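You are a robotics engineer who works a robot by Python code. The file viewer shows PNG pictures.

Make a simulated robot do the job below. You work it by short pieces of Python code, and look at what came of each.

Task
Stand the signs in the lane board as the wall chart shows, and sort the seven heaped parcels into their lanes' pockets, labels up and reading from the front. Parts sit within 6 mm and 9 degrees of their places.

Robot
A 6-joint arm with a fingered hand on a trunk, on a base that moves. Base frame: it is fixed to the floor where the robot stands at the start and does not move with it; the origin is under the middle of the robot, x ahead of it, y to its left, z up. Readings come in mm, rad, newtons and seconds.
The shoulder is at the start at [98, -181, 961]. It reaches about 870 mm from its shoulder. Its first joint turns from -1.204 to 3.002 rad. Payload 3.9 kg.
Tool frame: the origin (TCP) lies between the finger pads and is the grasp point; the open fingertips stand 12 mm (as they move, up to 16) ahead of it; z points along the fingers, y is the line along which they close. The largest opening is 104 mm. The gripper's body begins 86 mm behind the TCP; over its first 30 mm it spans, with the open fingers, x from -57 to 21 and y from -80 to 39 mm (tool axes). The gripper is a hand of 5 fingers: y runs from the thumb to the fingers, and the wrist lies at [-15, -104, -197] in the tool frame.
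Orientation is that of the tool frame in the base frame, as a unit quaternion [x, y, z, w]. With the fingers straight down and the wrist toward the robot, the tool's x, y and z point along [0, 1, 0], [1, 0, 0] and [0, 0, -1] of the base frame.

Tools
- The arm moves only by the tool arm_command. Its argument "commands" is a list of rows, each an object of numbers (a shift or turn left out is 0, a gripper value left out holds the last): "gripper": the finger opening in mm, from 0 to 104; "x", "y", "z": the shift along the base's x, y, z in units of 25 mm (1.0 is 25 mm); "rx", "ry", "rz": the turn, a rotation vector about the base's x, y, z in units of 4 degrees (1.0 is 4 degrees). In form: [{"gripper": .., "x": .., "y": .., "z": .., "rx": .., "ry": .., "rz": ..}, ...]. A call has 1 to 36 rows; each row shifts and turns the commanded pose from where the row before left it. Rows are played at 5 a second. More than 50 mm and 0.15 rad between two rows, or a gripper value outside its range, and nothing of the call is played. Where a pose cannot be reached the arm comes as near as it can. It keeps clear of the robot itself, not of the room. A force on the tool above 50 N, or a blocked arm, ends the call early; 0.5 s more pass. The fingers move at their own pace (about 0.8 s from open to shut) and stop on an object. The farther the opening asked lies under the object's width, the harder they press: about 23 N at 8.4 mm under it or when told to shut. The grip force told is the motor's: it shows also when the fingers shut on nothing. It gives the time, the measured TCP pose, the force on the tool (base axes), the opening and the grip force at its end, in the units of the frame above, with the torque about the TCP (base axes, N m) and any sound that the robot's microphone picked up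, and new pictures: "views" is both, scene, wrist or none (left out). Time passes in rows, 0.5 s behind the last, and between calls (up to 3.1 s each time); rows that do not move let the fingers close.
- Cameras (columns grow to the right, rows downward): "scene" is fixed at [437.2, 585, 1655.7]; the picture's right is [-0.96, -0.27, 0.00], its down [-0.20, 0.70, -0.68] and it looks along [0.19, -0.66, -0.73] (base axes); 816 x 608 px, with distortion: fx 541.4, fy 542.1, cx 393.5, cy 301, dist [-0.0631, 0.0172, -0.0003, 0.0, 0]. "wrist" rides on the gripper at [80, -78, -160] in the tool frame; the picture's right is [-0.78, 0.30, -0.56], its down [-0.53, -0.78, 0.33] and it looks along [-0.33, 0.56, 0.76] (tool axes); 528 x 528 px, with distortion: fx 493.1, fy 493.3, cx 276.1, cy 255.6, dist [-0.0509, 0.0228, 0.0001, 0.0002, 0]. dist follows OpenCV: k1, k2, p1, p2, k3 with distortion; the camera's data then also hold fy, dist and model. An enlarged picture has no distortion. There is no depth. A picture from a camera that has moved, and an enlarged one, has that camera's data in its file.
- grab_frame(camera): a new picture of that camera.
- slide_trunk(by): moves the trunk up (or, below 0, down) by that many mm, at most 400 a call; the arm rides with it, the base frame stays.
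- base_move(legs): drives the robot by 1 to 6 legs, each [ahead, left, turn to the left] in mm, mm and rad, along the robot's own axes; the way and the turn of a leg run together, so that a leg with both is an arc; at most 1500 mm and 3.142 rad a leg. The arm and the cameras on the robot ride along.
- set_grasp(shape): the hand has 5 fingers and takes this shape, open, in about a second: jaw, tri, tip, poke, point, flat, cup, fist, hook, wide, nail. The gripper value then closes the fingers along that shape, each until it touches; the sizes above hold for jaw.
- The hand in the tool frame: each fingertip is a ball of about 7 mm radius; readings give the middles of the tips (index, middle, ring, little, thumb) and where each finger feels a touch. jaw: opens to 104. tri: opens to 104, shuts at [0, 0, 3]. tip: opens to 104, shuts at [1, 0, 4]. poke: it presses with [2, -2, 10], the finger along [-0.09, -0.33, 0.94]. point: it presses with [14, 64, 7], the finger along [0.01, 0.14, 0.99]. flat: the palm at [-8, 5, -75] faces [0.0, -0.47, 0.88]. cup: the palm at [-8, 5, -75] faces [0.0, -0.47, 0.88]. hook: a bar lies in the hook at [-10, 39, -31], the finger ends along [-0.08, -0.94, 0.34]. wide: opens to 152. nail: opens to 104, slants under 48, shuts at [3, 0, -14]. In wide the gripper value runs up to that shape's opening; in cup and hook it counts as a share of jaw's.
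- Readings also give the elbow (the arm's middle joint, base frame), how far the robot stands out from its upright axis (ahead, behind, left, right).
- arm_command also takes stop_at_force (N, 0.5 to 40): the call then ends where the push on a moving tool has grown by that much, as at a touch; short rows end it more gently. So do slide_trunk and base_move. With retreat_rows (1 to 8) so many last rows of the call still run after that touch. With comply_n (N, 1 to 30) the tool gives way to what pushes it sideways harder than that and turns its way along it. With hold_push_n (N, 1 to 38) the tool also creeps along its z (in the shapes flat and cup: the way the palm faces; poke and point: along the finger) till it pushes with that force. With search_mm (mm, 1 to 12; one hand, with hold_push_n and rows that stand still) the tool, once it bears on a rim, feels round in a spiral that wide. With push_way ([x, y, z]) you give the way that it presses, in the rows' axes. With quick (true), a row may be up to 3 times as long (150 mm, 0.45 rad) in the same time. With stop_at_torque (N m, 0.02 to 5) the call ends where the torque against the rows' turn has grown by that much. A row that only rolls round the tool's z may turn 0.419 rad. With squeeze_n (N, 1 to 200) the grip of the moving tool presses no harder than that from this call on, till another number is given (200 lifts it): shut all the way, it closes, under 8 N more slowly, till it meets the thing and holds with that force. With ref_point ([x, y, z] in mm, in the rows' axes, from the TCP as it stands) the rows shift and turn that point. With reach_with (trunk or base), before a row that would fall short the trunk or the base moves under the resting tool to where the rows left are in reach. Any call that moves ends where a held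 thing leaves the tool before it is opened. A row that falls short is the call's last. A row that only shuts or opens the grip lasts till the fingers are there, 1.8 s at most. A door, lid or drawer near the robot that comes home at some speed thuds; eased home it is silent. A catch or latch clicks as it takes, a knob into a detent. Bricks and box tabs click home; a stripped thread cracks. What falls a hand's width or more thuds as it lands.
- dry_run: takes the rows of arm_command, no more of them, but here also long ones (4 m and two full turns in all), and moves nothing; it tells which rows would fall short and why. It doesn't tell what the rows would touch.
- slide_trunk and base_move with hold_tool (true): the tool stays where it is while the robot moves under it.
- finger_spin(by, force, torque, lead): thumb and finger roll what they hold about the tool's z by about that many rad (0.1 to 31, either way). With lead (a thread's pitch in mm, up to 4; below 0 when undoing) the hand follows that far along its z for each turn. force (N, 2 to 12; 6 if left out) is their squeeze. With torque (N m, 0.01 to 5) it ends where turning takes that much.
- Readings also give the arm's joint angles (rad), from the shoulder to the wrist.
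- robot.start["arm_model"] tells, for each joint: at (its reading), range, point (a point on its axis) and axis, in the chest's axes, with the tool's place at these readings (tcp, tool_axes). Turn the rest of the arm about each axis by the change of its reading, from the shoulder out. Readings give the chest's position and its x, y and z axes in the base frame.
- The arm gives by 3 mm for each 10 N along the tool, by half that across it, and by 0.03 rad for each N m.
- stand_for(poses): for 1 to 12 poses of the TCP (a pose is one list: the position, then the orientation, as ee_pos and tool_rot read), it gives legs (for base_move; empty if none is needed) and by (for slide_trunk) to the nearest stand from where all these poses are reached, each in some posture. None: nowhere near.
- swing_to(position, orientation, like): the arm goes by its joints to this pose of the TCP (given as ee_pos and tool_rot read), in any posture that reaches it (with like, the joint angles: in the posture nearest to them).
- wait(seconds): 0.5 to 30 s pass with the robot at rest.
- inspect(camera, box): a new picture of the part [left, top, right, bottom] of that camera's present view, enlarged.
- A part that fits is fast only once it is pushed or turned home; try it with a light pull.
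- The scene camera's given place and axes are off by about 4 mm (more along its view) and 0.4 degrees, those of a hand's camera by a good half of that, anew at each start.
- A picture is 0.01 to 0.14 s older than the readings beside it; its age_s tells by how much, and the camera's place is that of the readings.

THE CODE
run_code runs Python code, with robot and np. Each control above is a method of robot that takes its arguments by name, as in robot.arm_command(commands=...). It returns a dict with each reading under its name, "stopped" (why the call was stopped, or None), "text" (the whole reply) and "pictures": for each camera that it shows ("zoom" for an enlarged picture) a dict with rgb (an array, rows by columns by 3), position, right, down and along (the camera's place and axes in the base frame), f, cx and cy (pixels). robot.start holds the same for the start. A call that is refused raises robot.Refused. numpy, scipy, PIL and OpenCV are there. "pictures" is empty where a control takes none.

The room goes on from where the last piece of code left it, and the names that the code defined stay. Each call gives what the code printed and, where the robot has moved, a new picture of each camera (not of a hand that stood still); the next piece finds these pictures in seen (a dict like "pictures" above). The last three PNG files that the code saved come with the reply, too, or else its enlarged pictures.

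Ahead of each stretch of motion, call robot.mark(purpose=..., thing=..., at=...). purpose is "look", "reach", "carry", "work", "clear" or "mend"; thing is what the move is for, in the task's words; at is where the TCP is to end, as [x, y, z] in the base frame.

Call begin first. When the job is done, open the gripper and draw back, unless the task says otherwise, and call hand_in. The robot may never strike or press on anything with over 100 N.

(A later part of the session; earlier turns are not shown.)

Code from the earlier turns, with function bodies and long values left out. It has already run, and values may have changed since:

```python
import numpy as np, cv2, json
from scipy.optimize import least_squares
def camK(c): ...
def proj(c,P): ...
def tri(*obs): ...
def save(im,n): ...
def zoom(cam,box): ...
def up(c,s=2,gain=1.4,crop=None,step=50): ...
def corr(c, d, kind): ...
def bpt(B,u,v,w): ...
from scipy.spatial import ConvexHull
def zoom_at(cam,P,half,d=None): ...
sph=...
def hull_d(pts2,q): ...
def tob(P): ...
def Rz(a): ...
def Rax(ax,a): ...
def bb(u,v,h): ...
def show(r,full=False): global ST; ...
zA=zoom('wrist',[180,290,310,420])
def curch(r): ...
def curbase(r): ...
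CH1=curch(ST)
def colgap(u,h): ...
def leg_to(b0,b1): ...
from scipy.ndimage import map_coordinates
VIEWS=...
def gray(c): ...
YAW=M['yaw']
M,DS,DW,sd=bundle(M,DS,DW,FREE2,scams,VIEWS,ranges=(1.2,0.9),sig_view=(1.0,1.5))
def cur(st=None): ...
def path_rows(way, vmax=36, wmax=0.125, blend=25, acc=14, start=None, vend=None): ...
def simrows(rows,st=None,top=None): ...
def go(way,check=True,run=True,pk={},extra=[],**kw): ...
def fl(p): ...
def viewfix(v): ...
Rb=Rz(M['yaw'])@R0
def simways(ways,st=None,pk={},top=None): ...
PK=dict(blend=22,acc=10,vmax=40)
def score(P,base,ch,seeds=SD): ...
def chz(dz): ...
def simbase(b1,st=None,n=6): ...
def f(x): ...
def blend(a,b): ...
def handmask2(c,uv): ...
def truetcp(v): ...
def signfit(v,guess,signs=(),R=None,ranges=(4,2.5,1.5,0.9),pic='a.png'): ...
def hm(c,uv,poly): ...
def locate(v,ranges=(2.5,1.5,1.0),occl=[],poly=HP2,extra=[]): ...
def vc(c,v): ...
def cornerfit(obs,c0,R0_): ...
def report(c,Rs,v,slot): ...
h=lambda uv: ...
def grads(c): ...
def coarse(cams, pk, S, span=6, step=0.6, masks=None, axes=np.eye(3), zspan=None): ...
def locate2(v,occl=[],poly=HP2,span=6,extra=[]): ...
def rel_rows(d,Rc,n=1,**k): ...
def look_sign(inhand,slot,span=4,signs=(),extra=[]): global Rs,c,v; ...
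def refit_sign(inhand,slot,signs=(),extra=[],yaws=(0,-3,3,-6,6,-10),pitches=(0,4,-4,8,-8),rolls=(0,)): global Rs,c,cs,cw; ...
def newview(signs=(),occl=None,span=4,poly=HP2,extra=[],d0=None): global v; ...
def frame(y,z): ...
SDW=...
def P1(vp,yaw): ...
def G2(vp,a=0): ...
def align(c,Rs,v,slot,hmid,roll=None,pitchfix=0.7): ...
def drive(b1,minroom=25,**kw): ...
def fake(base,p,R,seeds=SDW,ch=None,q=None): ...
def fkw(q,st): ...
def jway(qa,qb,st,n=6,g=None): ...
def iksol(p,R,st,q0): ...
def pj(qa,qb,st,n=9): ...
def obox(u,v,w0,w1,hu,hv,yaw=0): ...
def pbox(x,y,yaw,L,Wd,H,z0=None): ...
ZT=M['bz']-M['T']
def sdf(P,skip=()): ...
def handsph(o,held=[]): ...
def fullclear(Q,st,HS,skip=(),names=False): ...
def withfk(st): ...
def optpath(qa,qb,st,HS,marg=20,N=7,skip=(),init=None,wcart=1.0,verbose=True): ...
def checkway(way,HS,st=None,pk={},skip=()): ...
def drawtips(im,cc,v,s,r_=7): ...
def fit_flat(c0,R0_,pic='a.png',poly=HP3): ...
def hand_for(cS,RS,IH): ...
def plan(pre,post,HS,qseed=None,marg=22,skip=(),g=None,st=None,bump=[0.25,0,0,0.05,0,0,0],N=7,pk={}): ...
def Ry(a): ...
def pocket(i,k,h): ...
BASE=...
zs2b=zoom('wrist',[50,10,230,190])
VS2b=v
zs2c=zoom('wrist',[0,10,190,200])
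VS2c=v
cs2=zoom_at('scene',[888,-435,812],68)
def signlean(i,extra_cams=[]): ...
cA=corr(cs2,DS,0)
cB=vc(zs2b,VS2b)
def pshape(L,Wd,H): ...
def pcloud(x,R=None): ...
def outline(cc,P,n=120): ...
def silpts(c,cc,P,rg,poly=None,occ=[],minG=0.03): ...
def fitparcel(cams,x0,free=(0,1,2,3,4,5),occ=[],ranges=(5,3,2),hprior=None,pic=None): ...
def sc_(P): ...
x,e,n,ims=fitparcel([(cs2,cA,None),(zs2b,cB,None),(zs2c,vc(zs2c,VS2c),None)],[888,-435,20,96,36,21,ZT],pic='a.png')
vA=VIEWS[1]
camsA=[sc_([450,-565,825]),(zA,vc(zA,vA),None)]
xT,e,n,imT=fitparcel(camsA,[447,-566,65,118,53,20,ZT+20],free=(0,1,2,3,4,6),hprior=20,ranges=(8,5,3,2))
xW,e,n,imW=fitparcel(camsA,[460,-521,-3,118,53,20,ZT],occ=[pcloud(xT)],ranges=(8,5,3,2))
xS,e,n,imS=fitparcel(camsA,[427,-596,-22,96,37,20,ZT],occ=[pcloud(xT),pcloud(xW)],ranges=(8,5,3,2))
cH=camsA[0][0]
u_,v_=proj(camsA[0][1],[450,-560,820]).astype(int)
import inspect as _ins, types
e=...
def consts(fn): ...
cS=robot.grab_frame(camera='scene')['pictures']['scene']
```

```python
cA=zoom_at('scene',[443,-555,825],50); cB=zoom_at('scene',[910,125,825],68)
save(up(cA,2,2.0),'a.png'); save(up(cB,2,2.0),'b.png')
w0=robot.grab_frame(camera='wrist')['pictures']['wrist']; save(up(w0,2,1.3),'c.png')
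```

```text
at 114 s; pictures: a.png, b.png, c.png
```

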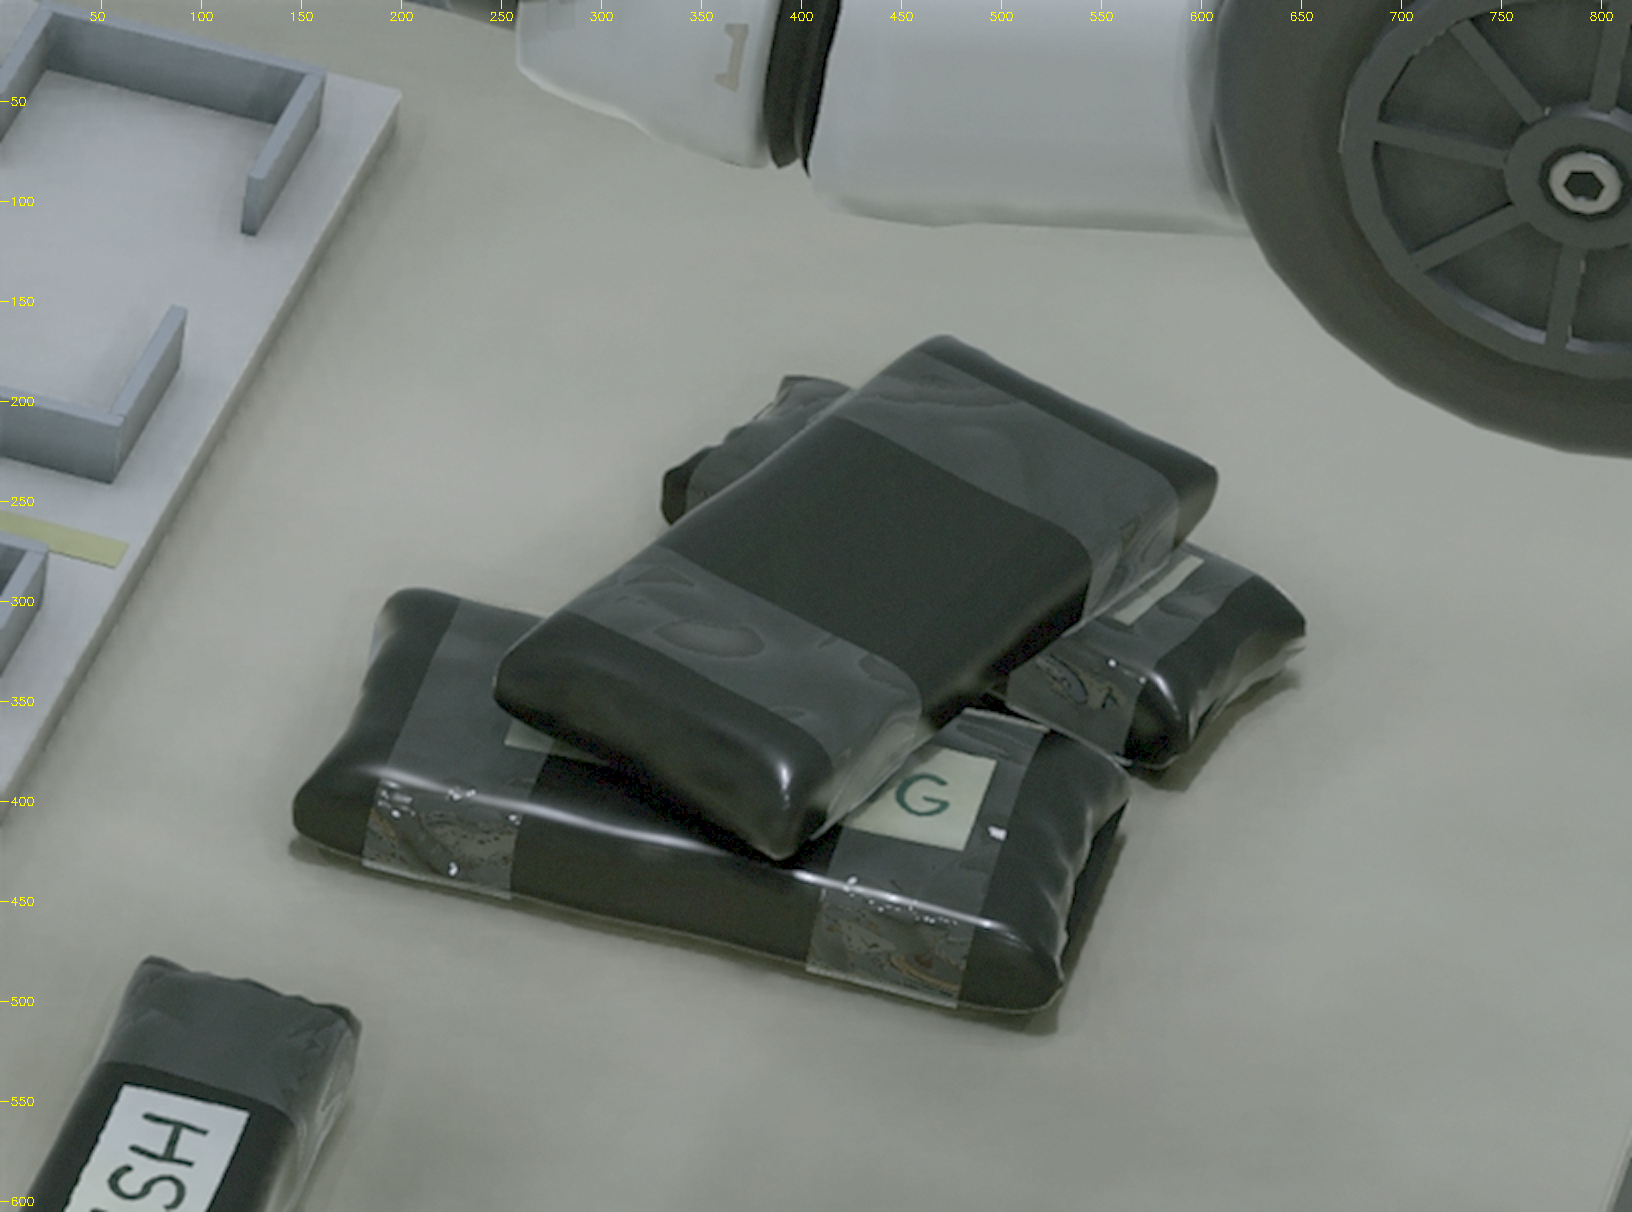

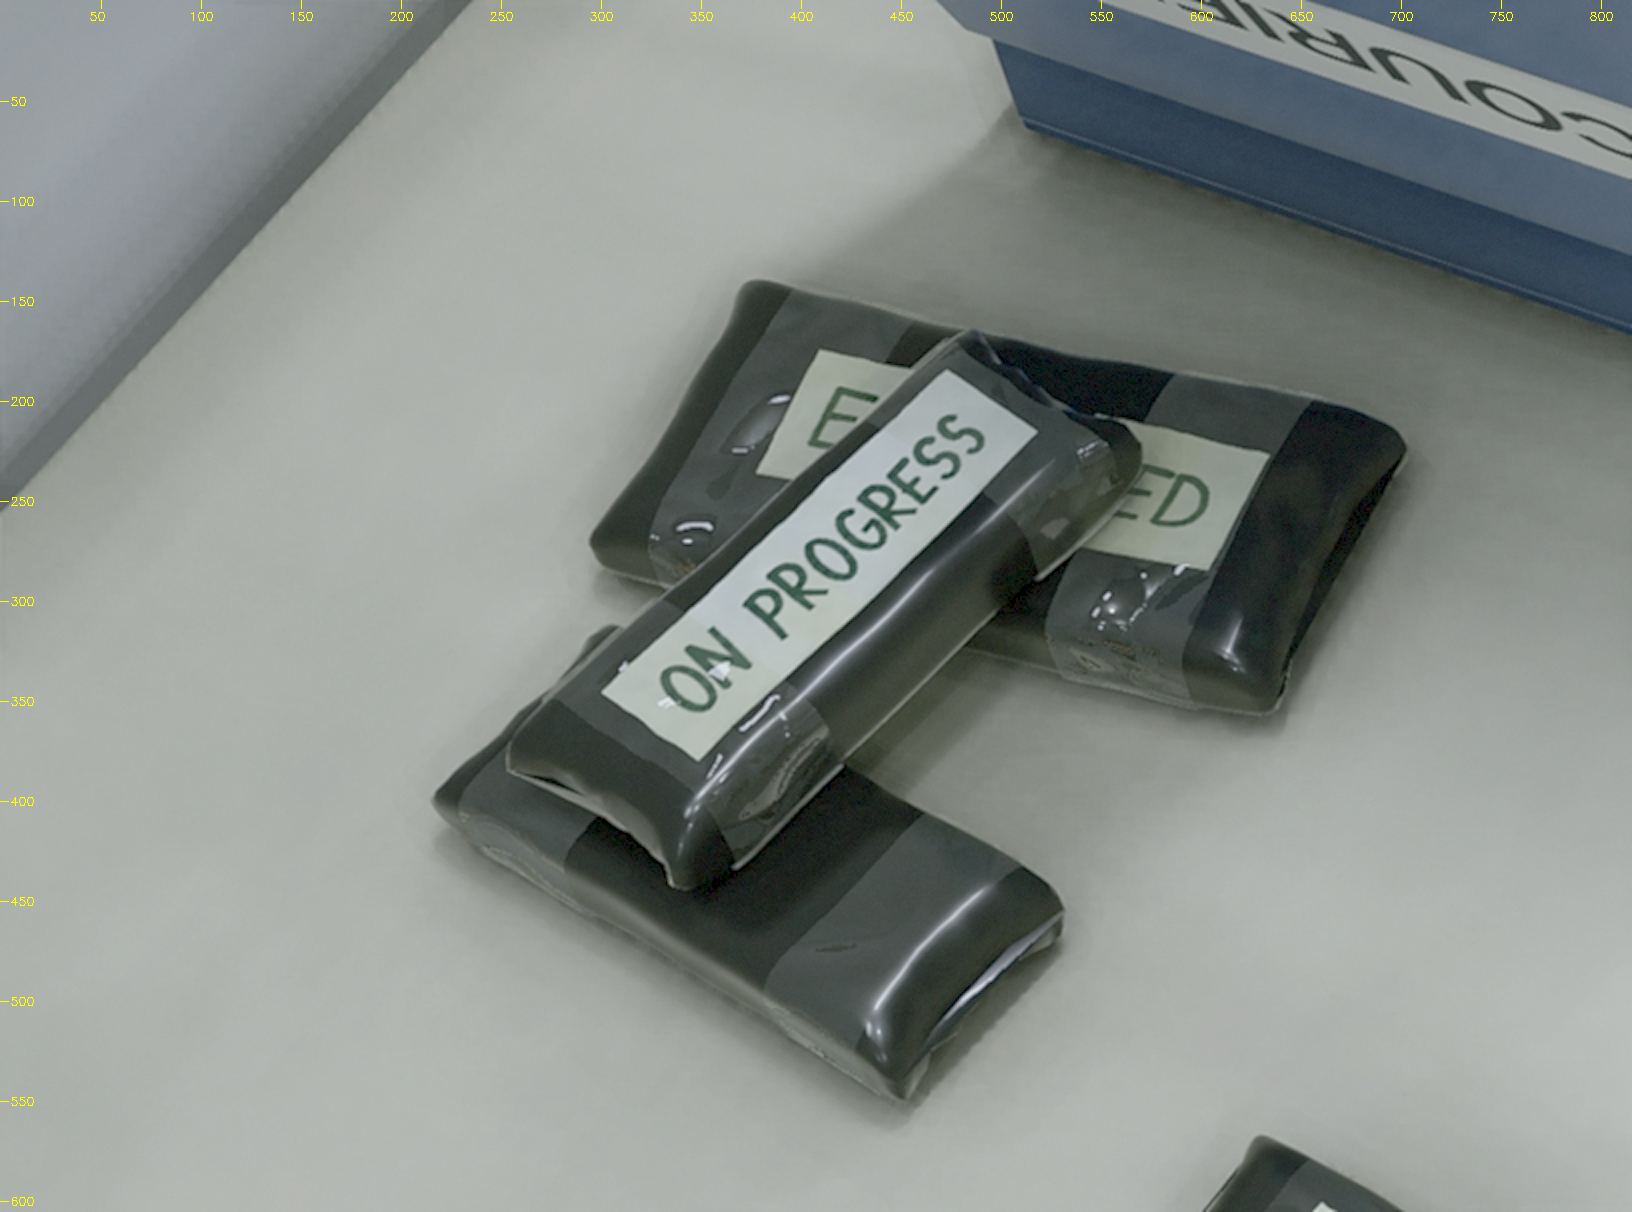

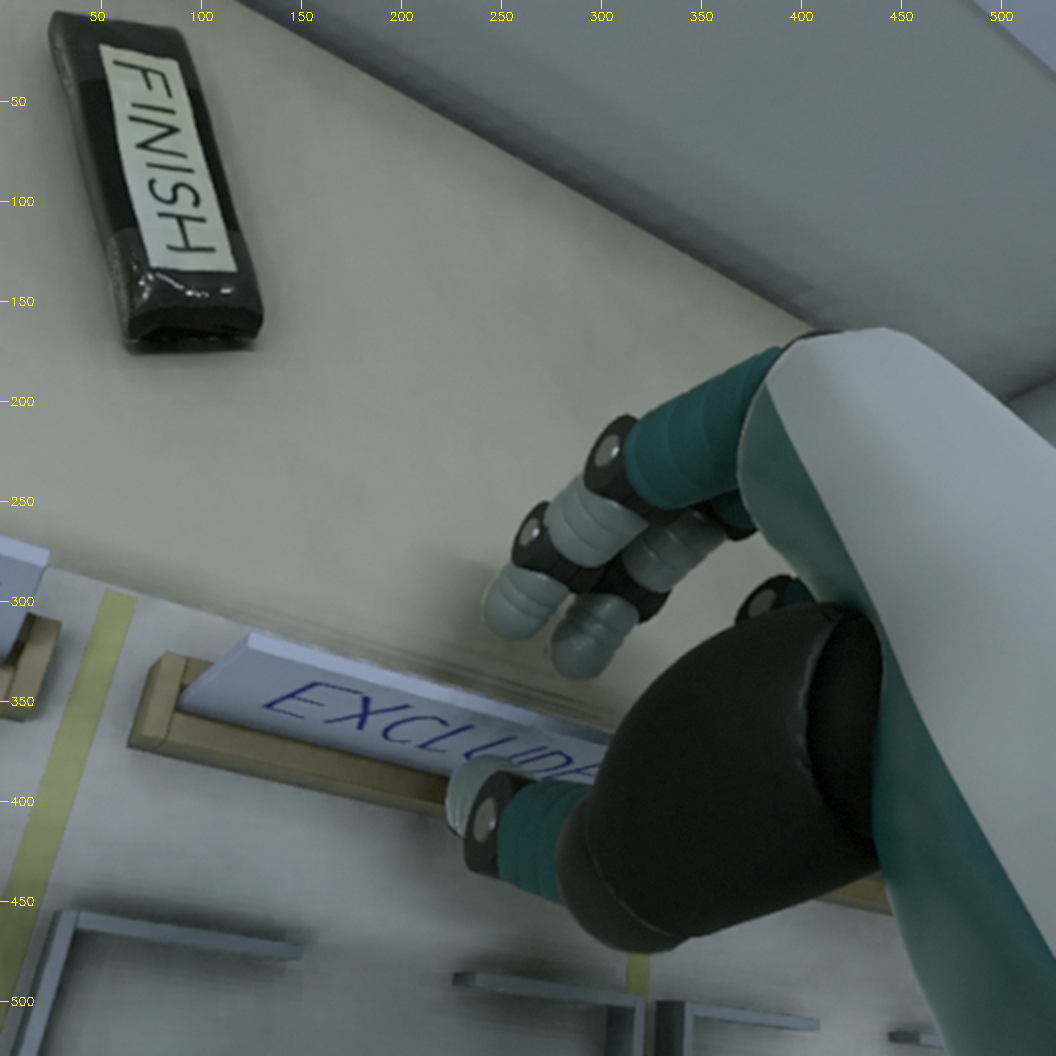

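```python
print('xW',xW,'xT',xT)
cAc=corr(cA,DS,0); czA=vc(zA,vA)
# tape corner / silhouette corners
for nm,a,b in [('left',(246,345),(520,260)),('nearR',(392,424),(327,410)),('farR',(606,240),(665,900)),('farL',(472,170),(834,735))]:
    X,e=tri((cAc,a),(czA,h(b))); print(nm,X.round(1),e)
def Rl(yaw,b): R=Ry(yaw); return Rax(R[:,1],-b)@R
x,res_,n,ims=fitparcel([(cA,cAc,None)],[443,-562,63,119,53.5,20,823],free=(0,1,2),occ=[],ranges=(5,3,2),hprior=20)
print(x,res_,n)
im=up(cA,2,2.0); X,_=outline(cAc,pcloud(x)); cv2.polylines(im,[((X+.25)*16).astype(np.int32)],True,(255,0,0),1,cv2.LINE_AA,3)
X,_=outline(cAc,pcloud(xW)); cv2.polylines(im,[((X+.25)*16).astype(np.int32)],True,(0,255,0),1,cv2.LINE_AA,3)
save(im,'a.png')
im=up(zA,2,1.8); X,_=outline(czA,pcloud(x)); cv2.polylines(im,[((X+.25)*16).astype(np.int32)],True,(255,0,0),1,cv2.LINE_AA,3)
X,_=outline(czA,pcloud(xW)); cv2.polylines(im,[((X+.25)*16).astype(np.int32)],True,(0,255,0),1,cv2.LINE_AA,3)
save(im,'b.png'); xT=x
```

```text
xW [ 452.4 -520.7   -5.7  119.7   53.4   17.6  803. ] xT [ 445.3 -557.9   62.2  115.5   55.6   20.   820. ]
left [ 490.9 -514.4  830.9] [1.1, 1.1]
nearR [ 442.2 -488.5  829.9] [0.4, 0.4]
farR [ 388.4 -592.6  833.7] [0.6, 0.6]
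farL [ 434.1 -615.9  836.2] [0.3, 0.3]
[ 443.5 -557.8   63.   119.    53.5   20.   823. ] 0.41 53
at 114 s; pictures: a.png, b.png
```

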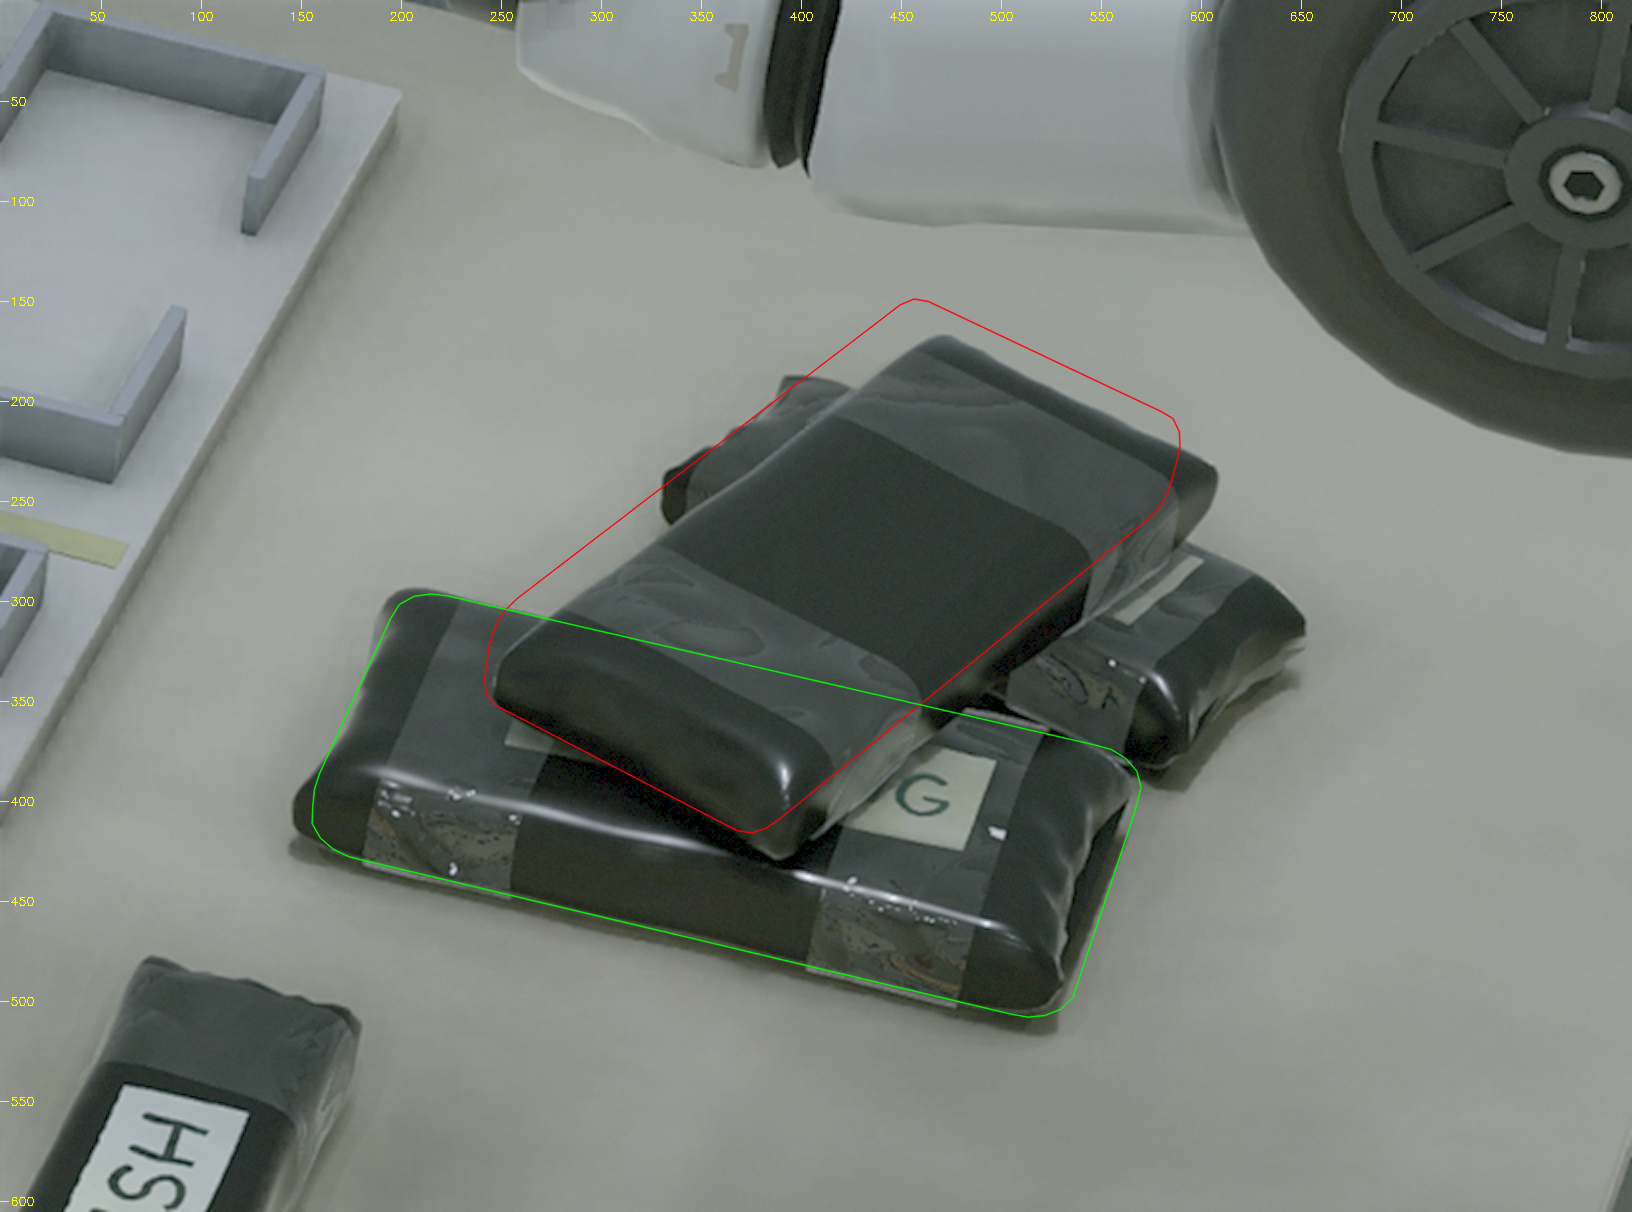

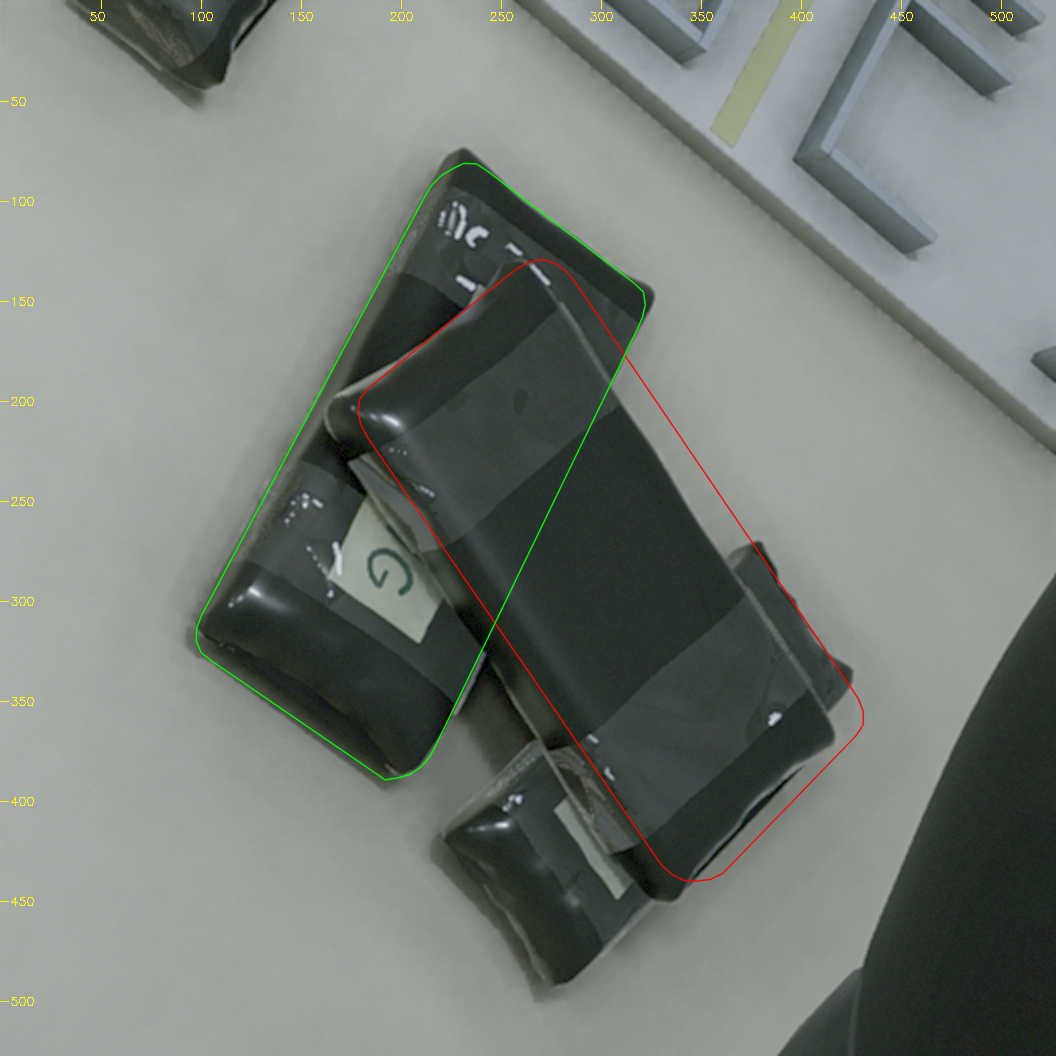

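```python
x,res_,n,ims=fitparcel([(cA,cAc,None),(zA,czA,None)],[438.9,-552.9,61.7,119,53.5,18,823],free=(0,1,2,3,4,6),ranges=(2.5,2,1.5),hprior=18,pic='a.png'); print(x,res_,n); xT=x
ax=Rz(xT[2])@[1,0,0]; yawT=xT[2]-90-YAW; print('yawT',yawT,YAW)
G1=np.r_[xT[:2],831.5]+ax*42
b0=curbase(ST); ch=curch(ST)
def sc1(P,base=None,ch_=None):
    s,q=score(P,base or curbase(ST),ch_ or curch(ST),SDW); return s,q
for bs in [b0,bb(-620,250,10),bb(-650,250,20),bb(-600,180,0),bb(-600,300,0)]:
    print(np.round(tob([bs[0],bs[1],0])[:2]),round(bs[2]-YAW))
    s,q=sc1([(G1,Rl(yawT,b)) for b in(55,45,30,0)],bs); print(' grasp',s.round(),q[1].round(2))
    for nm,(u_,v_) in dict(free=(-265,70),p1=(5,110),p0=(5,250)).items():
        s,q=sc1([(bpt(M,u_,v_,95),Rl(0,-40)),(bpt(M,u_,v_-45,88),Rl(0,-65)),(bpt(M,u_,v_-100,10),Rl(0,-20)),(bpt(M,u_,v_-55,5),Rl(0,0))],bs); print(' ',nm,s.round(),q[1].round(2))
```

```text
[ 439.7 -553.5   61.7  119.2   53.2   18.   821.3] 0.26 219
yawT -19.956731190750304 -8.302835809486842
[-592.  241.] 3
 grasp [-51. -40.  -8.  54.] [-0.1 -0.   0.   1.6 -0.9 -1.2  0.3]
  free [ 32.  18.  33. -29.] [-0.6  1.1  0.   1.9  2.5 -0.4 -0.4]
  p1 [43. 48. 33. -4.] [ 0.5  0.4  0.   1.2  1.5 -1.   0. ]
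  p0 [-35.  19. -18. -41.] [ 0.4  0.1  0.   1.3  1.1 -1.   0.2]
[-620.  250.] 10
 grasp [-13.   8.  44.  54.] [-0.1  0.1  0.   1.6 -0.8 -1.3  0.4]
  free [ 43. -55.  33.  36.] [-0.9  1.1  0.   2.1  1.   0.1  1. ]
  p1 [85. 48. 33. 33.] [ 0.4  0.5  0.   1.1  1.6 -1.  -0. ]
  p0 [  2.  48.  19. -15.] [ 0.4  0.2  0.   1.3  1.2 -0.9  0.2]
[-650.  250.] 20
 grasp [-13.  17.  44.  35.] [-0.1  0.3  0.   1.6 -0.7 -1.4  0.6]
  free [-41. -92.  11.  38.] [-1.1  1.6  0.   2.   1.2  0.8  1. ]
  p1 [96. 48. 33. 38.] [ 0.3  0.7  0.   1.1  1.8 -0.9 -0.1]
  p0 [51. 48. 33. 20.] [ 0.3  0.4  0.   1.3  1.4 -0.8  0.2]
[-600.  180.] 0
 grasp [-114. -111.  -94.    1.] [ 0.  -0.2  0.   1.5 -1.2 -1.2  0.3]
  free [ -18.   48.   33. -149.] [-0.4  0.6  0.   2.1  1.6 -0.7  0.2]
  p1 [  2.  48.  22. -21.] [ 0.5  0.2  0.   1.2  1.3 -1.   0.1]
  p0 [-34.  -9. -27. -57.] [ 0.5 -0.1  0.   1.2  0.9 -0.9  0.1]
[-600.  300.] 0
 grasp [-19.  -5.  31.  54.] [ 0.   0.1  0.   1.6 -0.8 -1.2  0.3]
  free [53. 48. 33. 38.] [-0.5  1.1  0.   1.8  2.5 -0.6 -0.4]
  p1 [73. 48. 33. 26.] [ 0.7  0.4  0.   0.8  1.5 -1.1 -0.2]
  p0 [ -8.  48.  12. -25.] [ 0.5  0.1  0.   1.2  1.2 -1.   0.1]
at 114 s; pictures: a.png
```

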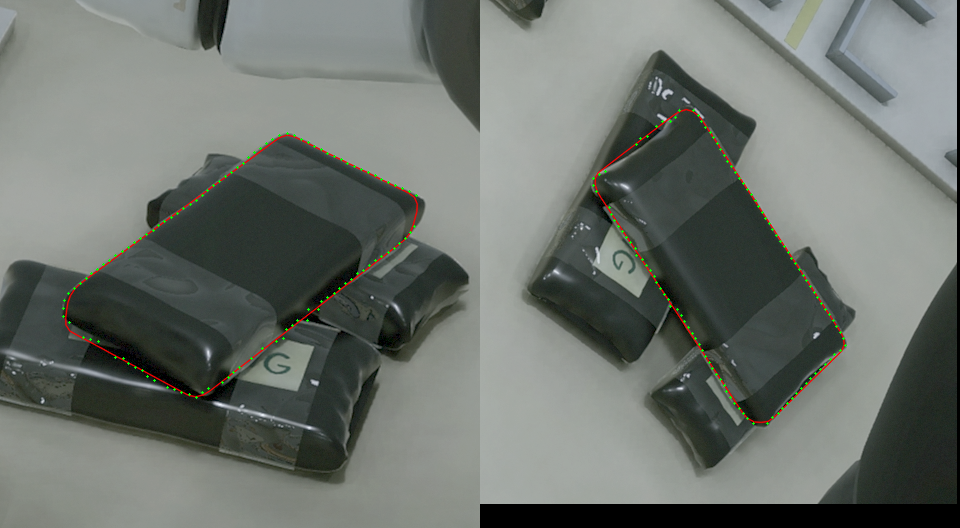

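```python
import itertools,time
GW=np.r_[xW[:2],ZT+10]; yawW=xW[2]-90-YAW
GS=np.array([425,-595,ZT+11.])
PA=[(G1,Rl(yawT,48)),(G1+[0,0,60],Rl(yawT,35)),
    (bpt(M,5,110,110),Rl(0,-40)),(bpt(M,5,65,88),Rl(0,-65)),(bpt(M,5,30,18),Rl(0,-10)),
    (bpt(M,5,254,110),Rl(0,-40)),(bpt(M,5,209,88),Rl(0,-65)),(bpt(M,5,174,18),Rl(0,-10)),
    (GW,Ry(yawW)),(GW+[0,0,70],Ry(yawW)),(pocket(3,'L',10),Rb),(pocket(3,'L',70),Rb),
    (GS,Ry(-107)),(GS,Ry(73)),(pocket(3,'S',10),Rb),(pocket(2,'S',10),Rb),(pocket(0,'S',10),Rb),(pocket(1,'L',10),Rb),(pocket(0,'L',10),Rb)]
t0=time.time(); RES=[]
for u_,v_,h_,dz in itertools.product((-590,-640,-690),(200,270,340,410),(0,15,30,45),(0,)):
    if colgap(u_,h_)<24: continue
    s,q=score(PA,bb(u_,v_,h_),chz(dz),SDW); RES.append(((u_,v_,h_,dz),s))
print(time.time()-t0)
np.set_printoptions(linewidth=200)
for k,s in RES: print(k,s.round().astype(int))
```

```text
3.298046827316284
(-590, 200, 0, 0) [ -98  -94    6   48   -3  -43  -13  -41  -55  -55   43   49   15  -24   43    4 -140  -30  -65]
(-590, 200, 15, 0) [ -22   15   74   48   47  -35   31  -40   35  -22   43   49   15  -34   34   43 -125   -6  -49]
(-590, 200, 30, 0) [  8  49  86  48  47  44  48  23  33 -24  21 -43   1 -88 -37  24 -77  43 -24]
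(-590, 200, 45, 0) [   8  -52  -65   19   12  111  -43   47  -61 -100  -70  -93 -108 -160 -102 -117   27   43   43]
(-590, 270, 0, 0) [-37  -9  50  48  35 -30  25 -32  11  22   8  49  36 -24  43  43 -48  -5 -39]
(-590, 270, 15, 0) [   8   89  111   48   47   10   48   -6   35   14   43   49   36  -24   43   43 -104   41  -40]
(-590, 270, 30, 0) [  8 -47  32  18  47  91  45  47  35 -87  34 -33 -78 -82 -46 -24 -11  43  19]
(-590, 270, 45, 0) [   8  -95  -86   19  -49   34   40   47 -104 -159  -83  -92 -245 -350 -215 -317   43   42   43]
(-590, 340, 0, 0) [   8   73   96   24   47    3   48   -5   35   48  -56  -32   36  -24   43   43 -104   32  -31]
(-590, 340, 15, 0) [  8  98 111  48  47  70  48  44  35  41 -22  49  36 -24  43  43 -44  43  -9]
(-590, 340, 30, 0) [   8  -96  -22    5   47  108   47   47  -79 -129   43  -10 -106  -22  -68  -36   43   43   43]
(-590, 340, 45, 0) [-128 -213 -155   34  -73  -64   20   30 -214 -220    3 -158 -375  -86 -215  -96   43  -47   43]
(-590, 410, 0, 0) [  8  99 111 -57  47  48  48  33  35  69 -91 -86  36 -92 -56  43 -60  43  -6]
(-590, 410, 15, 0) [  8 -52 108 -27  47 111  48  47  35 -68 -98 -68  36 -85 -22  43  30  43  38]
(-590, 410, 30, 0) [   8 -163  -29   25   30   37   20   47 -113 -215 -106  -54 -112  -88    1  -46   43   43   43]
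(-590, 410, 45, 0) [-276 -303 -149  -51 -232  -86   18  -42 -244 -257 -118  -82 -294  -86  -46 -115  -42  -90   43]
(-640, 200, 0, 0) [-88 -82  43  45  41   6  40  15 -42 -37 -26  48  20 -24  43  21 -90  22 -17]
(-640, 200, 15, 0) [-13  22  82  48  47   8  48   5  35   6  43  49  21 -24  43  43 -75  27   3]
(-640, 200, 30, 0) [  8  53 111  48  47  62  48  44  33  17  43  25  27 -38   8  43 -43  43  14]
(-640, 200, 45, 0) [   8  -64  -51   13   47  111  -15   47  -45  -99  -27  -65 -116 -293  -77  -72   43   43   43]
(-640, 270, 0, 0) [-35 -13  76 -30  47  17  48  20  11  21 -57 -33  36 -24  43  43 -65  40  17]
(-640, 270, 15, 0) [  8  95 111  48  47  37  48  27  35  18 -34  49  36 -24  43  43 -62  43   6]
(-640, 270, 30, 0) [  8 -35  83  48  47 100  48  47  35 -72  43  33 -22 -60  -4  43   9  43  41]
(-640, 270, 45, 0) [   8 -126  -66    9   -7   53  -95   47 -114 -166  -28  -53 -227 -122 -233 -159   43   43   43]
(-640, 340, 0, 0) [  8  55 107 -55  47  41  48  39  35  60 -91 -74  36 -51 -39  43 -56  43  21]
(-640, 340, 15, 0) [  8  99 111 -25  47  79  48  47  35  50 -78 -48  36 -24  43  43 -22  43  25]
(-640, 340, 30, 0) [   8  -87   42   48   47  111   48   47  -30 -135  -71   24  -44  -24   38   23   43   43   43]
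(-640, 340, 45, 0) [ -79 -188  -58  -67  -43  -48   12   47 -192 -195  -48  -12 -279  -31 -107  -76   43   20   43]
(-640, 410, 0, 0) [   8   99   55  -94  -22   74  -28   47   35   80 -141  -95   36 -116  -90   43  -26   43   39]
(-640, 410, 15, 0) [   8   72  111  -80   47  111   48   47   35   66 -147 -125   36 -118  -77   43   33   43   43]
(-640, 410, 30, 0) [   8 -144   22  -65   47   86   48   47  -39 -170 -154 -128  -25 -129  -81   -4   43   43   43]
(-640, 410, 45, 0) [-155 -251  -50  -53  -30  -68   10    1 -276 -286 -150 -116 -340 -123  -95 -165   16  -26   43]
(-690, 200, 0, 0) [-56 -54  54 -48 -23  19 -37 -35 -15  -9 -67 -44  36 -24  40  43 -39 -28 -52]
(-690, 200, 15, 0) [ -5  26 101  30  47  51  48  47  35  18 -31  41  34 -24  43  43 -23  43  -8]
(-690, 200, 30, 0) [  8  61 111  48  47  83  48  47  35   6  43  49  36 -24  40  43  -5  43  43]
(-690, 200, 45, 0) [   8  -78   -5  -48   47  111   21   47  -34 -120   24  -29 -106 -158  -49  -35   43   43   43]
(-690, 270, 0, 0) [-17  -3  34 -69 -29  49 -37 -25  27  35 -93 -73  36 -28 -37  43 -12 -26 -38]
(-690, 270, 15, 0) [  8  98 111 -40  47  70  48  47  35  29 -68 -45  36 -24  43  43 -17  43  43]
(-690, 270, 30, 0) [  8  72 111  47  47 111  48  47  35 -36 -51  40  36 -24  43  43  30  43  43]
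(-690, 270, 45, 0) [   8 -132  -30  -46   47   74   32   47 -107 -135  -24    4  -93  -95  -22  -41   43   43   43]
(-690, 340, 0, 0) [   8   51  -25  -79  -43   54  -47  -23   35   76 -131 -105   36  -89  -74   43   -5  -31  -28]
(-690, 340, 15, 0) [   8   99  103  -74   47   99   34   47   35   52 -108  -86   36  -78  -53   43    8   43   43]
(-690, 340, 30, 0) [   8  -68   86  -58   47  111   48   47   35  -94 -122  -86   36  -72  -22   43   43   43   43]
(-690, 340, 45, 0) [ -65 -198  -32  -33   10    1  -46   47 -159 -205  -70  -51 -152  -77  -31  -49   43   43   43]
(-690, 410, 0, 0) [   8   98  -49 -131  -61   36  -64  -29   35   98 -166 -159  -78 -145 -125  -34   16  -46  -26]
(-690, 410, 15, 0) [   8   99   42  -97  -28  111  -38   47   35   83 -176 -161   36 -137 -122   43   43   40   43]
(-690, 410, 30, 0) [   8  -99   72 -123   47  111   48   47   35 -132 -190 -163   36 -187 -120   43   43   43   43]
(-690, 410, 45, 0) [ -52 -273  -22 -105   25  -29  -48   47 -176 -229 -181 -113 -261 -156 -139  -24   43   36   43]
at 114 s; pictures: none, as the robot has not moved
```

```python
G1=np.r_[xT[:2],830.5]+ax*36
PA2=[(G1+[0,0,18],Rl(yawT,48)),(G1+[0,0,120],Rl(yawT,20)),
    (bpt(M,5,110,110),Rl(0,-40)),(bpt(M,5,65,88),Rl(0,-65)),(bpt(M,5,30,18),Rl(0,-10)),(bpt(M,-265,70,105),Rl(0,-40)),(bpt(M,-265,25,90),Rl(0,-65)),
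    (GW,Ry(yawW)),(GW+[0,0,70],Ry(yawW)),(pocket(3,'L',10),Rb),(pocket(3,'L',70),Rb),
    (GS,Ry(-107)),(GS+[0,0,70],Ry(-107)),(pocket(3,'S',10),Rb),(pocket(2,'S',10),Rb),(pocket(1,'L',10),Rb)]
RES=[]
for u_,v_,h_ in itertools.product((-570,-590,-610,-630),(250,275,300,325),(6,10,14,18)):
    if colgap(u_,h_)<24: continue
    s,q=score(PA2,bb(u_,v_,h_),CH1,SDW); RES.append(((u_,v_,h_),s))
RES.sort(key=lambda r:-np.delete(r[1],[5,6]).min())
for k,s in RES[:14]: print(k,s.round().astype(int))
```

```text
(-590, 275, 10) [  25   44  103   48   47  -30 -148   35   18   43   49   36    6   43   43   22]
(-610, 275, 10) [  25   61  103   48   47  -23 -128   35   20   34   49   36    6   43   43   31]
(-590, 300, 6) [ 25  62  97  48  47 -25 -90  35  29   5  49  36  14  43  43  23]
(-590, 275, 6) [  9  60  79  48  47  30 -69  35  24  43  49  36   4  43  43   9]
(-610, 250, 14) [  25   27  107   48   47  -26 -115   35    9   43   49   33    0   43   43   30]
(-630, 250, 14) [  25   60  109   48   47   10 -125   35   12   43   49   35    0   43   43   41]
(-570, 275, 6) [  10   47   78   48   47    0 -118   35   22   43   49   36    2   43   43   -3]
(-610, 275, 6) [  8  74  83  48  47  45   1  35  28 -13  49  36   7  43  43  21]
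(-610, 250, 6) [-16  72  66  48  47  36  22  30  26  41  49  36   0  43  43  10]
(-630, 250, 10) [  9  73  89  48  47  44 -49  35  20  19  49  36 -22  43  43  31]
(-570, 300, 6) [  25  -22   98   48   47  -40 -121   35   26   43   49   36   13   43   43   14]
(-630, 250, 6) [-15  74  74  48  47  44  31  28  30 -22  49  36   5  43  43  25]
(-610, 300, 10) [  25  -25  111   48   47  -43 -121   35   27  -22   49   36   17   43   43   43]
(-590, 250, 6) [-16  59  61  48  40  30 -36  33  22  43  49  36 -26  43  43  -5]
at 114 s; pictures: none, as the robot has not moved
```

```python
p,R=cur(); PRE=G1+[0,0,125]+ax*15
way=[(p+[0,0,62],R,26),(PRE,Rl(yawT,12),75)]
Q=checkway(way,handsph(26),pk=PK,skip=('sign2',))
robot.mark(purpose='clear',thing='EXCLUDED sign',at=fl(p+[0,0,62]))
rows=path_rows(way,**PK); w=simrows(rows); print(robot.dry_run(commands=rows)['text'][:300])
b1=bb(-605,280,9); print(score([(PRE,Rl(yawT,12))],b1,CH1,SDW), score([(PRE,Rl(yawT,12))],curbase(ST),CH1,SDW))
for r_ in rows: print(r_)
```

```text
check: rows 12 ikerr 0.0 dq 0.24 margin 0.27 min clear 33 to board (sphere 2, halfrow 0) self 49
sim: n 12 err 0.0 margin 0.28 self 50 room 114 dq 0.23 q [-0.06  0.39  0.    2.24 -0.08 -1.66  0.44]
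every row is in reach
fingertips at the last pose, as now bent (base frame): [[482.0, -511.0, 950.0], [474.0, -526.0, 953.0], [451.0, -517.0, 1015.0], [446.0, -525.0, 1025.0], [446.0, -501.0, 952.0]]
(array([-23.1]), array([[-0.5,  1.2,  0. ,  2.3,  0.3, -1.3,  1.3]])) (array([57.]), array([[-0.1,  0.4,  0. ,  2.2, -0.1, -1.7,  0.5]]))
{'x': 0.0, 'y': 0.0, 'z': 0.3832, 'rx': 0.0, 'ry': 0.0, 'rz': -0.0, 'gripper': 26.0}
{'x': 0.0, 'y': 0.0, 'z': 0.7665, 'rx': 0.0, 'ry': -0.0, 'rz': -0.0, 'gripper': 26.0}
{'x': -0.2026, 'y': 0.0026, 'z': 1.1046, 'rx': -0.052, 'ry': 0.0295, 'rz': -0.0291, 'gripper': 26.0}
{'x': -1.4467, 'y': 0.0185, 'z': 0.3682, 'rx': -0.3713, 'ry': 0.2106, 'rz': -0.2076, 'gripper': 75.0}
{'x': -1.5272, 'y': 0.0195, 'z': 0.1319, 'rx': -0.392, 'ry': 0.2223, 'rz': -0.2192, 'gripper': 75.0}
{'x': -1.5272, 'y': 0.0195, 'z': 0.1319, 'rx': -0.392, 'ry': 0.2223, 'rz': -0.2192, 'gripper': 75.0}
{'x': -1.5272, 'y': 0.0195, 'z': 0.1319, 'rx': -0.392, 'ry': 0.2223, 'rz': -0.2192, 'gripper': 75.0}
{'x': -1.5272, 'y': 0.0195, 'z': 0.1319, 'rx': -0.392, 'ry': 0.2223, 'rz': -0.2192, 'gripper': 75.0}
{'x': -1.5272, 'y': 0.0195, 'z': 0.1319, 'rx': -0.392, 'ry': 0.2223, 'rz': -0.2192, 'gripper': 75.0}
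{'x': -1.1454, 'y': 0.0146, 'z': 0.0989, 'rx': -0.294, 'ry': 0.1667, 'rz': -0.1644, 'gripper': 75.0}
{'x': -0.7636, 'y': 0.0098, 'z': 0.066, 'rx': -0.196, 'ry': 0.1112, 'rz': -0.1096, 'gripper': 75.0}
{'x': -0.3818, 'y': 0.0049, 'z': 0.033, 'rx': -0.098, 'ry': 0.0556, 'rz': -0.0548, 'gripper': 75.0}
at 114 s; pictures: scene, wrist
```

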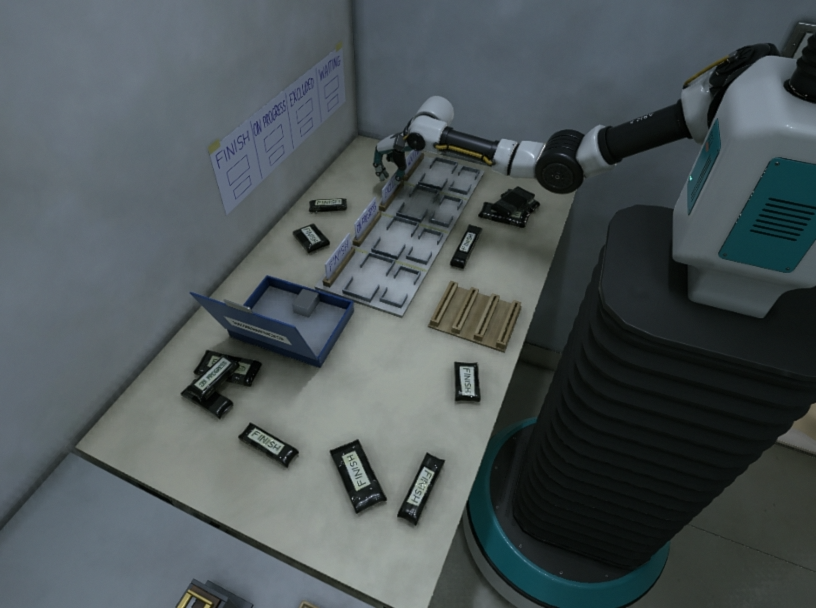

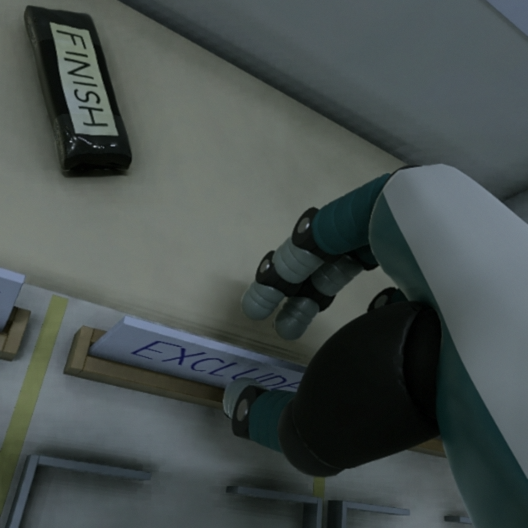

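```python
for dz in (70,90,110):
  for b in (20,28,36,44):
    P_=[(G1+[0,0,dz]+ax*10,Rl(yawT,b))]
    s0,q0=score(P_,curbase(ST),CH1,SDW); s1,q1=score(P_,b1,CH1,SDW); print(dz,b,s0.round(),q0[0].round(2),s1.round(),q1[0].round(2))
```

```text
70 20 [35.] [-0.1  0.2  0.   2.  -0.3 -1.5  0.3] [88.] [-0.3  0.6  0.   2.1 -0.1 -1.5  0.7]
70 28 [-0.] [-0.1  0.1  0.   2.  -0.5 -1.5  0.2] [100.] [-0.2  0.5  0.   2.  -0.3 -1.5  0.5]
70 36 [-27.] [-0.   0.   0.   1.9 -0.7 -1.4  0.1] [70.] [-0.1  0.3  0.   1.9 -0.5 -1.5  0.3]
70 44 [-46.] [-0.  -0.   0.   1.8 -0.9 -1.4  0.1] [42.] [-0.1  0.2  0.   1.9 -0.7 -1.5  0.3]
90 20 [39.] [-0.1  0.2  0.   2.1 -0.3 -1.6  0.3] [77.] [-0.3  0.7  0.   2.1 -0.  -1.5  0.7]
90 28 [2.] [-0.   0.1  0.   2.  -0.5 -1.5  0.2] [87.] [-0.2  0.5  0.   2.1 -0.2 -1.6  0.5]
90 36 [-26.] [-0.   0.   0.   1.9 -0.7 -1.5  0.1] [76.] [-0.1  0.4  0.   2.  -0.5 -1.6  0.3]
90 44 [-46.] [ 0.  -0.   0.   1.9 -0.9 -1.4  0.1] [47.] [-0.1  0.3  0.   1.9 -0.7 -1.5  0.2]
110 20 [44.] [-0.   0.3  0.   2.1 -0.3 -1.6  0.3] [68.] [-0.3  0.7  0.   2.2  0.  -1.6  0.7]
110 28 [4.] [ 0.   0.1  0.   2.1 -0.5 -1.6  0.1] [75.] [-0.1  0.5  0.   2.1 -0.2 -1.6  0.5]
110 36 [-26.] [ 0.   0.   0.   2.  -0.7 -1.5  0.1] [77.] [-0.1  0.4  0.   2.  -0.4 -1.6  0.3]
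110 44 [-47.] [ 0.  -0.   0.   1.9 -0.9 -1.5  0. ] [51.] [-0.1  0.3  0.   1.9 -0.6 -1.6  0.2]
at 114 s; pictures: none, as the robot has not moved
```

```python
p,R=cur(); PRE=G1+[0,0,85]+ax*12
way=[(p+[0,0,58],R,None),(PRE,Rl(yawT,22),None)]
Q=checkway(way,handsph(23),pk=PK,skip=('sign2',))
robot.mark(purpose='reach',thing='face-down large parcel on the right heap',at=fl(PRE))
r=go(way,pk=PK)
if r and not r['stopped']:
    r=show(robot.set_grasp(shape='tip')); print(r['fingertips'])
    leg=leg_to(curbase(ST),b1); print(leg)
    r=show(robot.base_move(legs=[leg],hold_tool=True)); BASE+=1; b=curbase(r); print('base at',tob([b[0],b[1],0])[:2],round(b[2]-YAW,1))
```

```text
check: rows 12 ikerr 0.0 dq 0.22 margin 0.43 min clear 33 to board (sphere 2, halfrow 0) self 12
sim: n 12 err 0.0 margin 0.44 self 14 room 112 dq 0.21 q [-0.06  0.19  0.    2.08 -0.38 -1.54  0.26]
t 117.2 stop None | p [462.7, -510.9, 914.7] F [0.1, 0.6, -0.4] w 22.5 ff 0.1 q [-0.06  0.18  0.    2.08 -0.39 -1.54  0.25]
    joints allow a turn about the tool's z of: [1.571, -1.745]
t 118.1 stop None | p [462.8, -510.9, 914.8] F [0.1, 0.2, -0.1] w 93.8 ff 0.0 q [-0.06  0.18  0.    2.08 -0.39 -1.54  0.25]
[[1.8, 58.1, 3.3], [-9.7, -2.6, -43.7], [-25.6, -7.3, -54.6], [-36.3, -9.6, -61.9], [0.0, -58.7, 1.8]]
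[-8.736305784655967, 40.55739769585183, 0.09616781055145564]
t 120.0 stop None | p [463.0, -511.0, 914.3] F [-1.2, 0.4, 0.6] w 91.0 ff 0.0 q [-0.21  0.57  0.    2.11 -0.12 -1.54  0.59]
base at [-604.6  274.4] 8.9
at 120 s; pictures: scene, wrist
```

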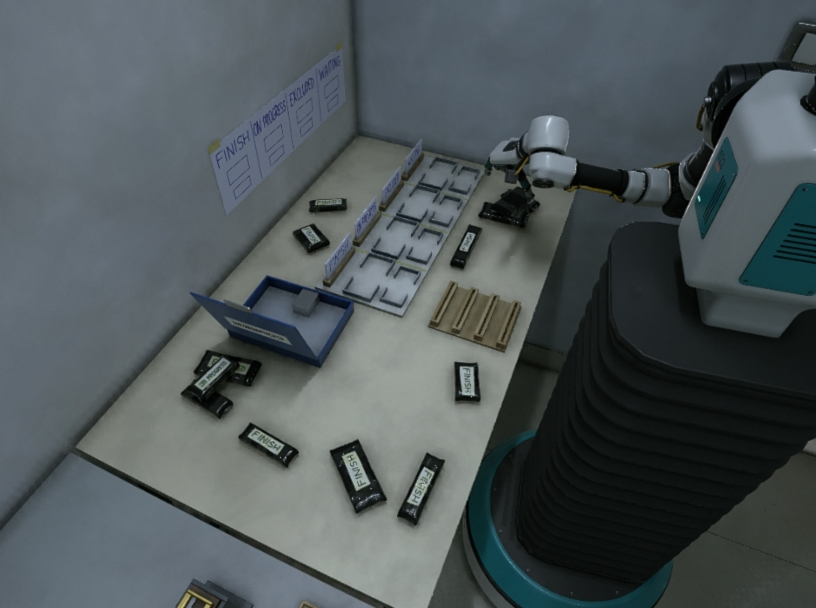

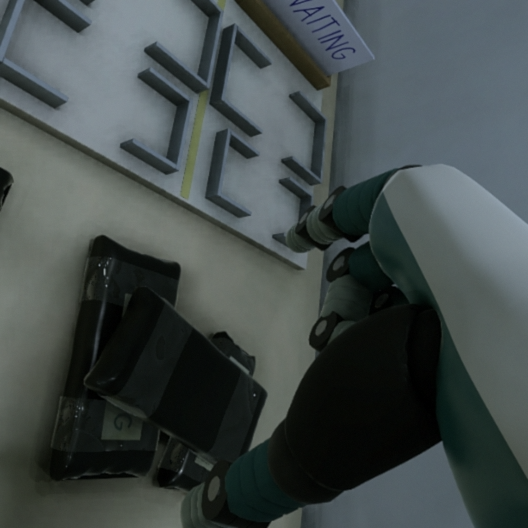

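```python
HPT=np.array([[262,235],[330,185],[400,160],[450,158],[528,215],[528,528],[172,528],[178,480],[250,440],[300,360],[305,320],[325,262]],np.float32)
v=newview(poly=HPT,span=6); print(viewfix(v),v['d'])
w0=robot.grab_frame(camera='wrist')['pictures']['wrist']; cw=vc(w0,v)
zc=zoom_at('wrist',np.r_[xT[:2],830]+viewfix(v),140); zcc=vc(zc,v)
x,res_,n,ims=fitparcel([(cA,cAc,None),(zA,czA,None),(zc,zcc,HPT)],xT,free=(0,1,2,3,4,6),ranges=(2,1.5),hprior=18,pic='a.png'); print(x,res_,n)
im=up(w0,2,1.6); X,_=outline(cw,pcloud(xT)); cv2.polylines(im,[((X+.25)*16).astype(np.int32)],True,(255,0,0),1,cv2.LINE_AA,3); drawtips(im,cw,v,2); save(im,'b.png')
```

```text
coarse [-2.4 -0.6 -0.6] 0.96 503 view [-2.8 -0.3 -0.1  1.  -0.4 -0.7] 771 0.11
[2.8 0.3 0.1] [-2.8 -0.3 -0.1  1.  -0.4 -0.7]
[ 439.7 -553.2   61.7  119.6   53.1   18.   821.5] 0.29 310
at 125 s; pictures: a.png, b.png
```

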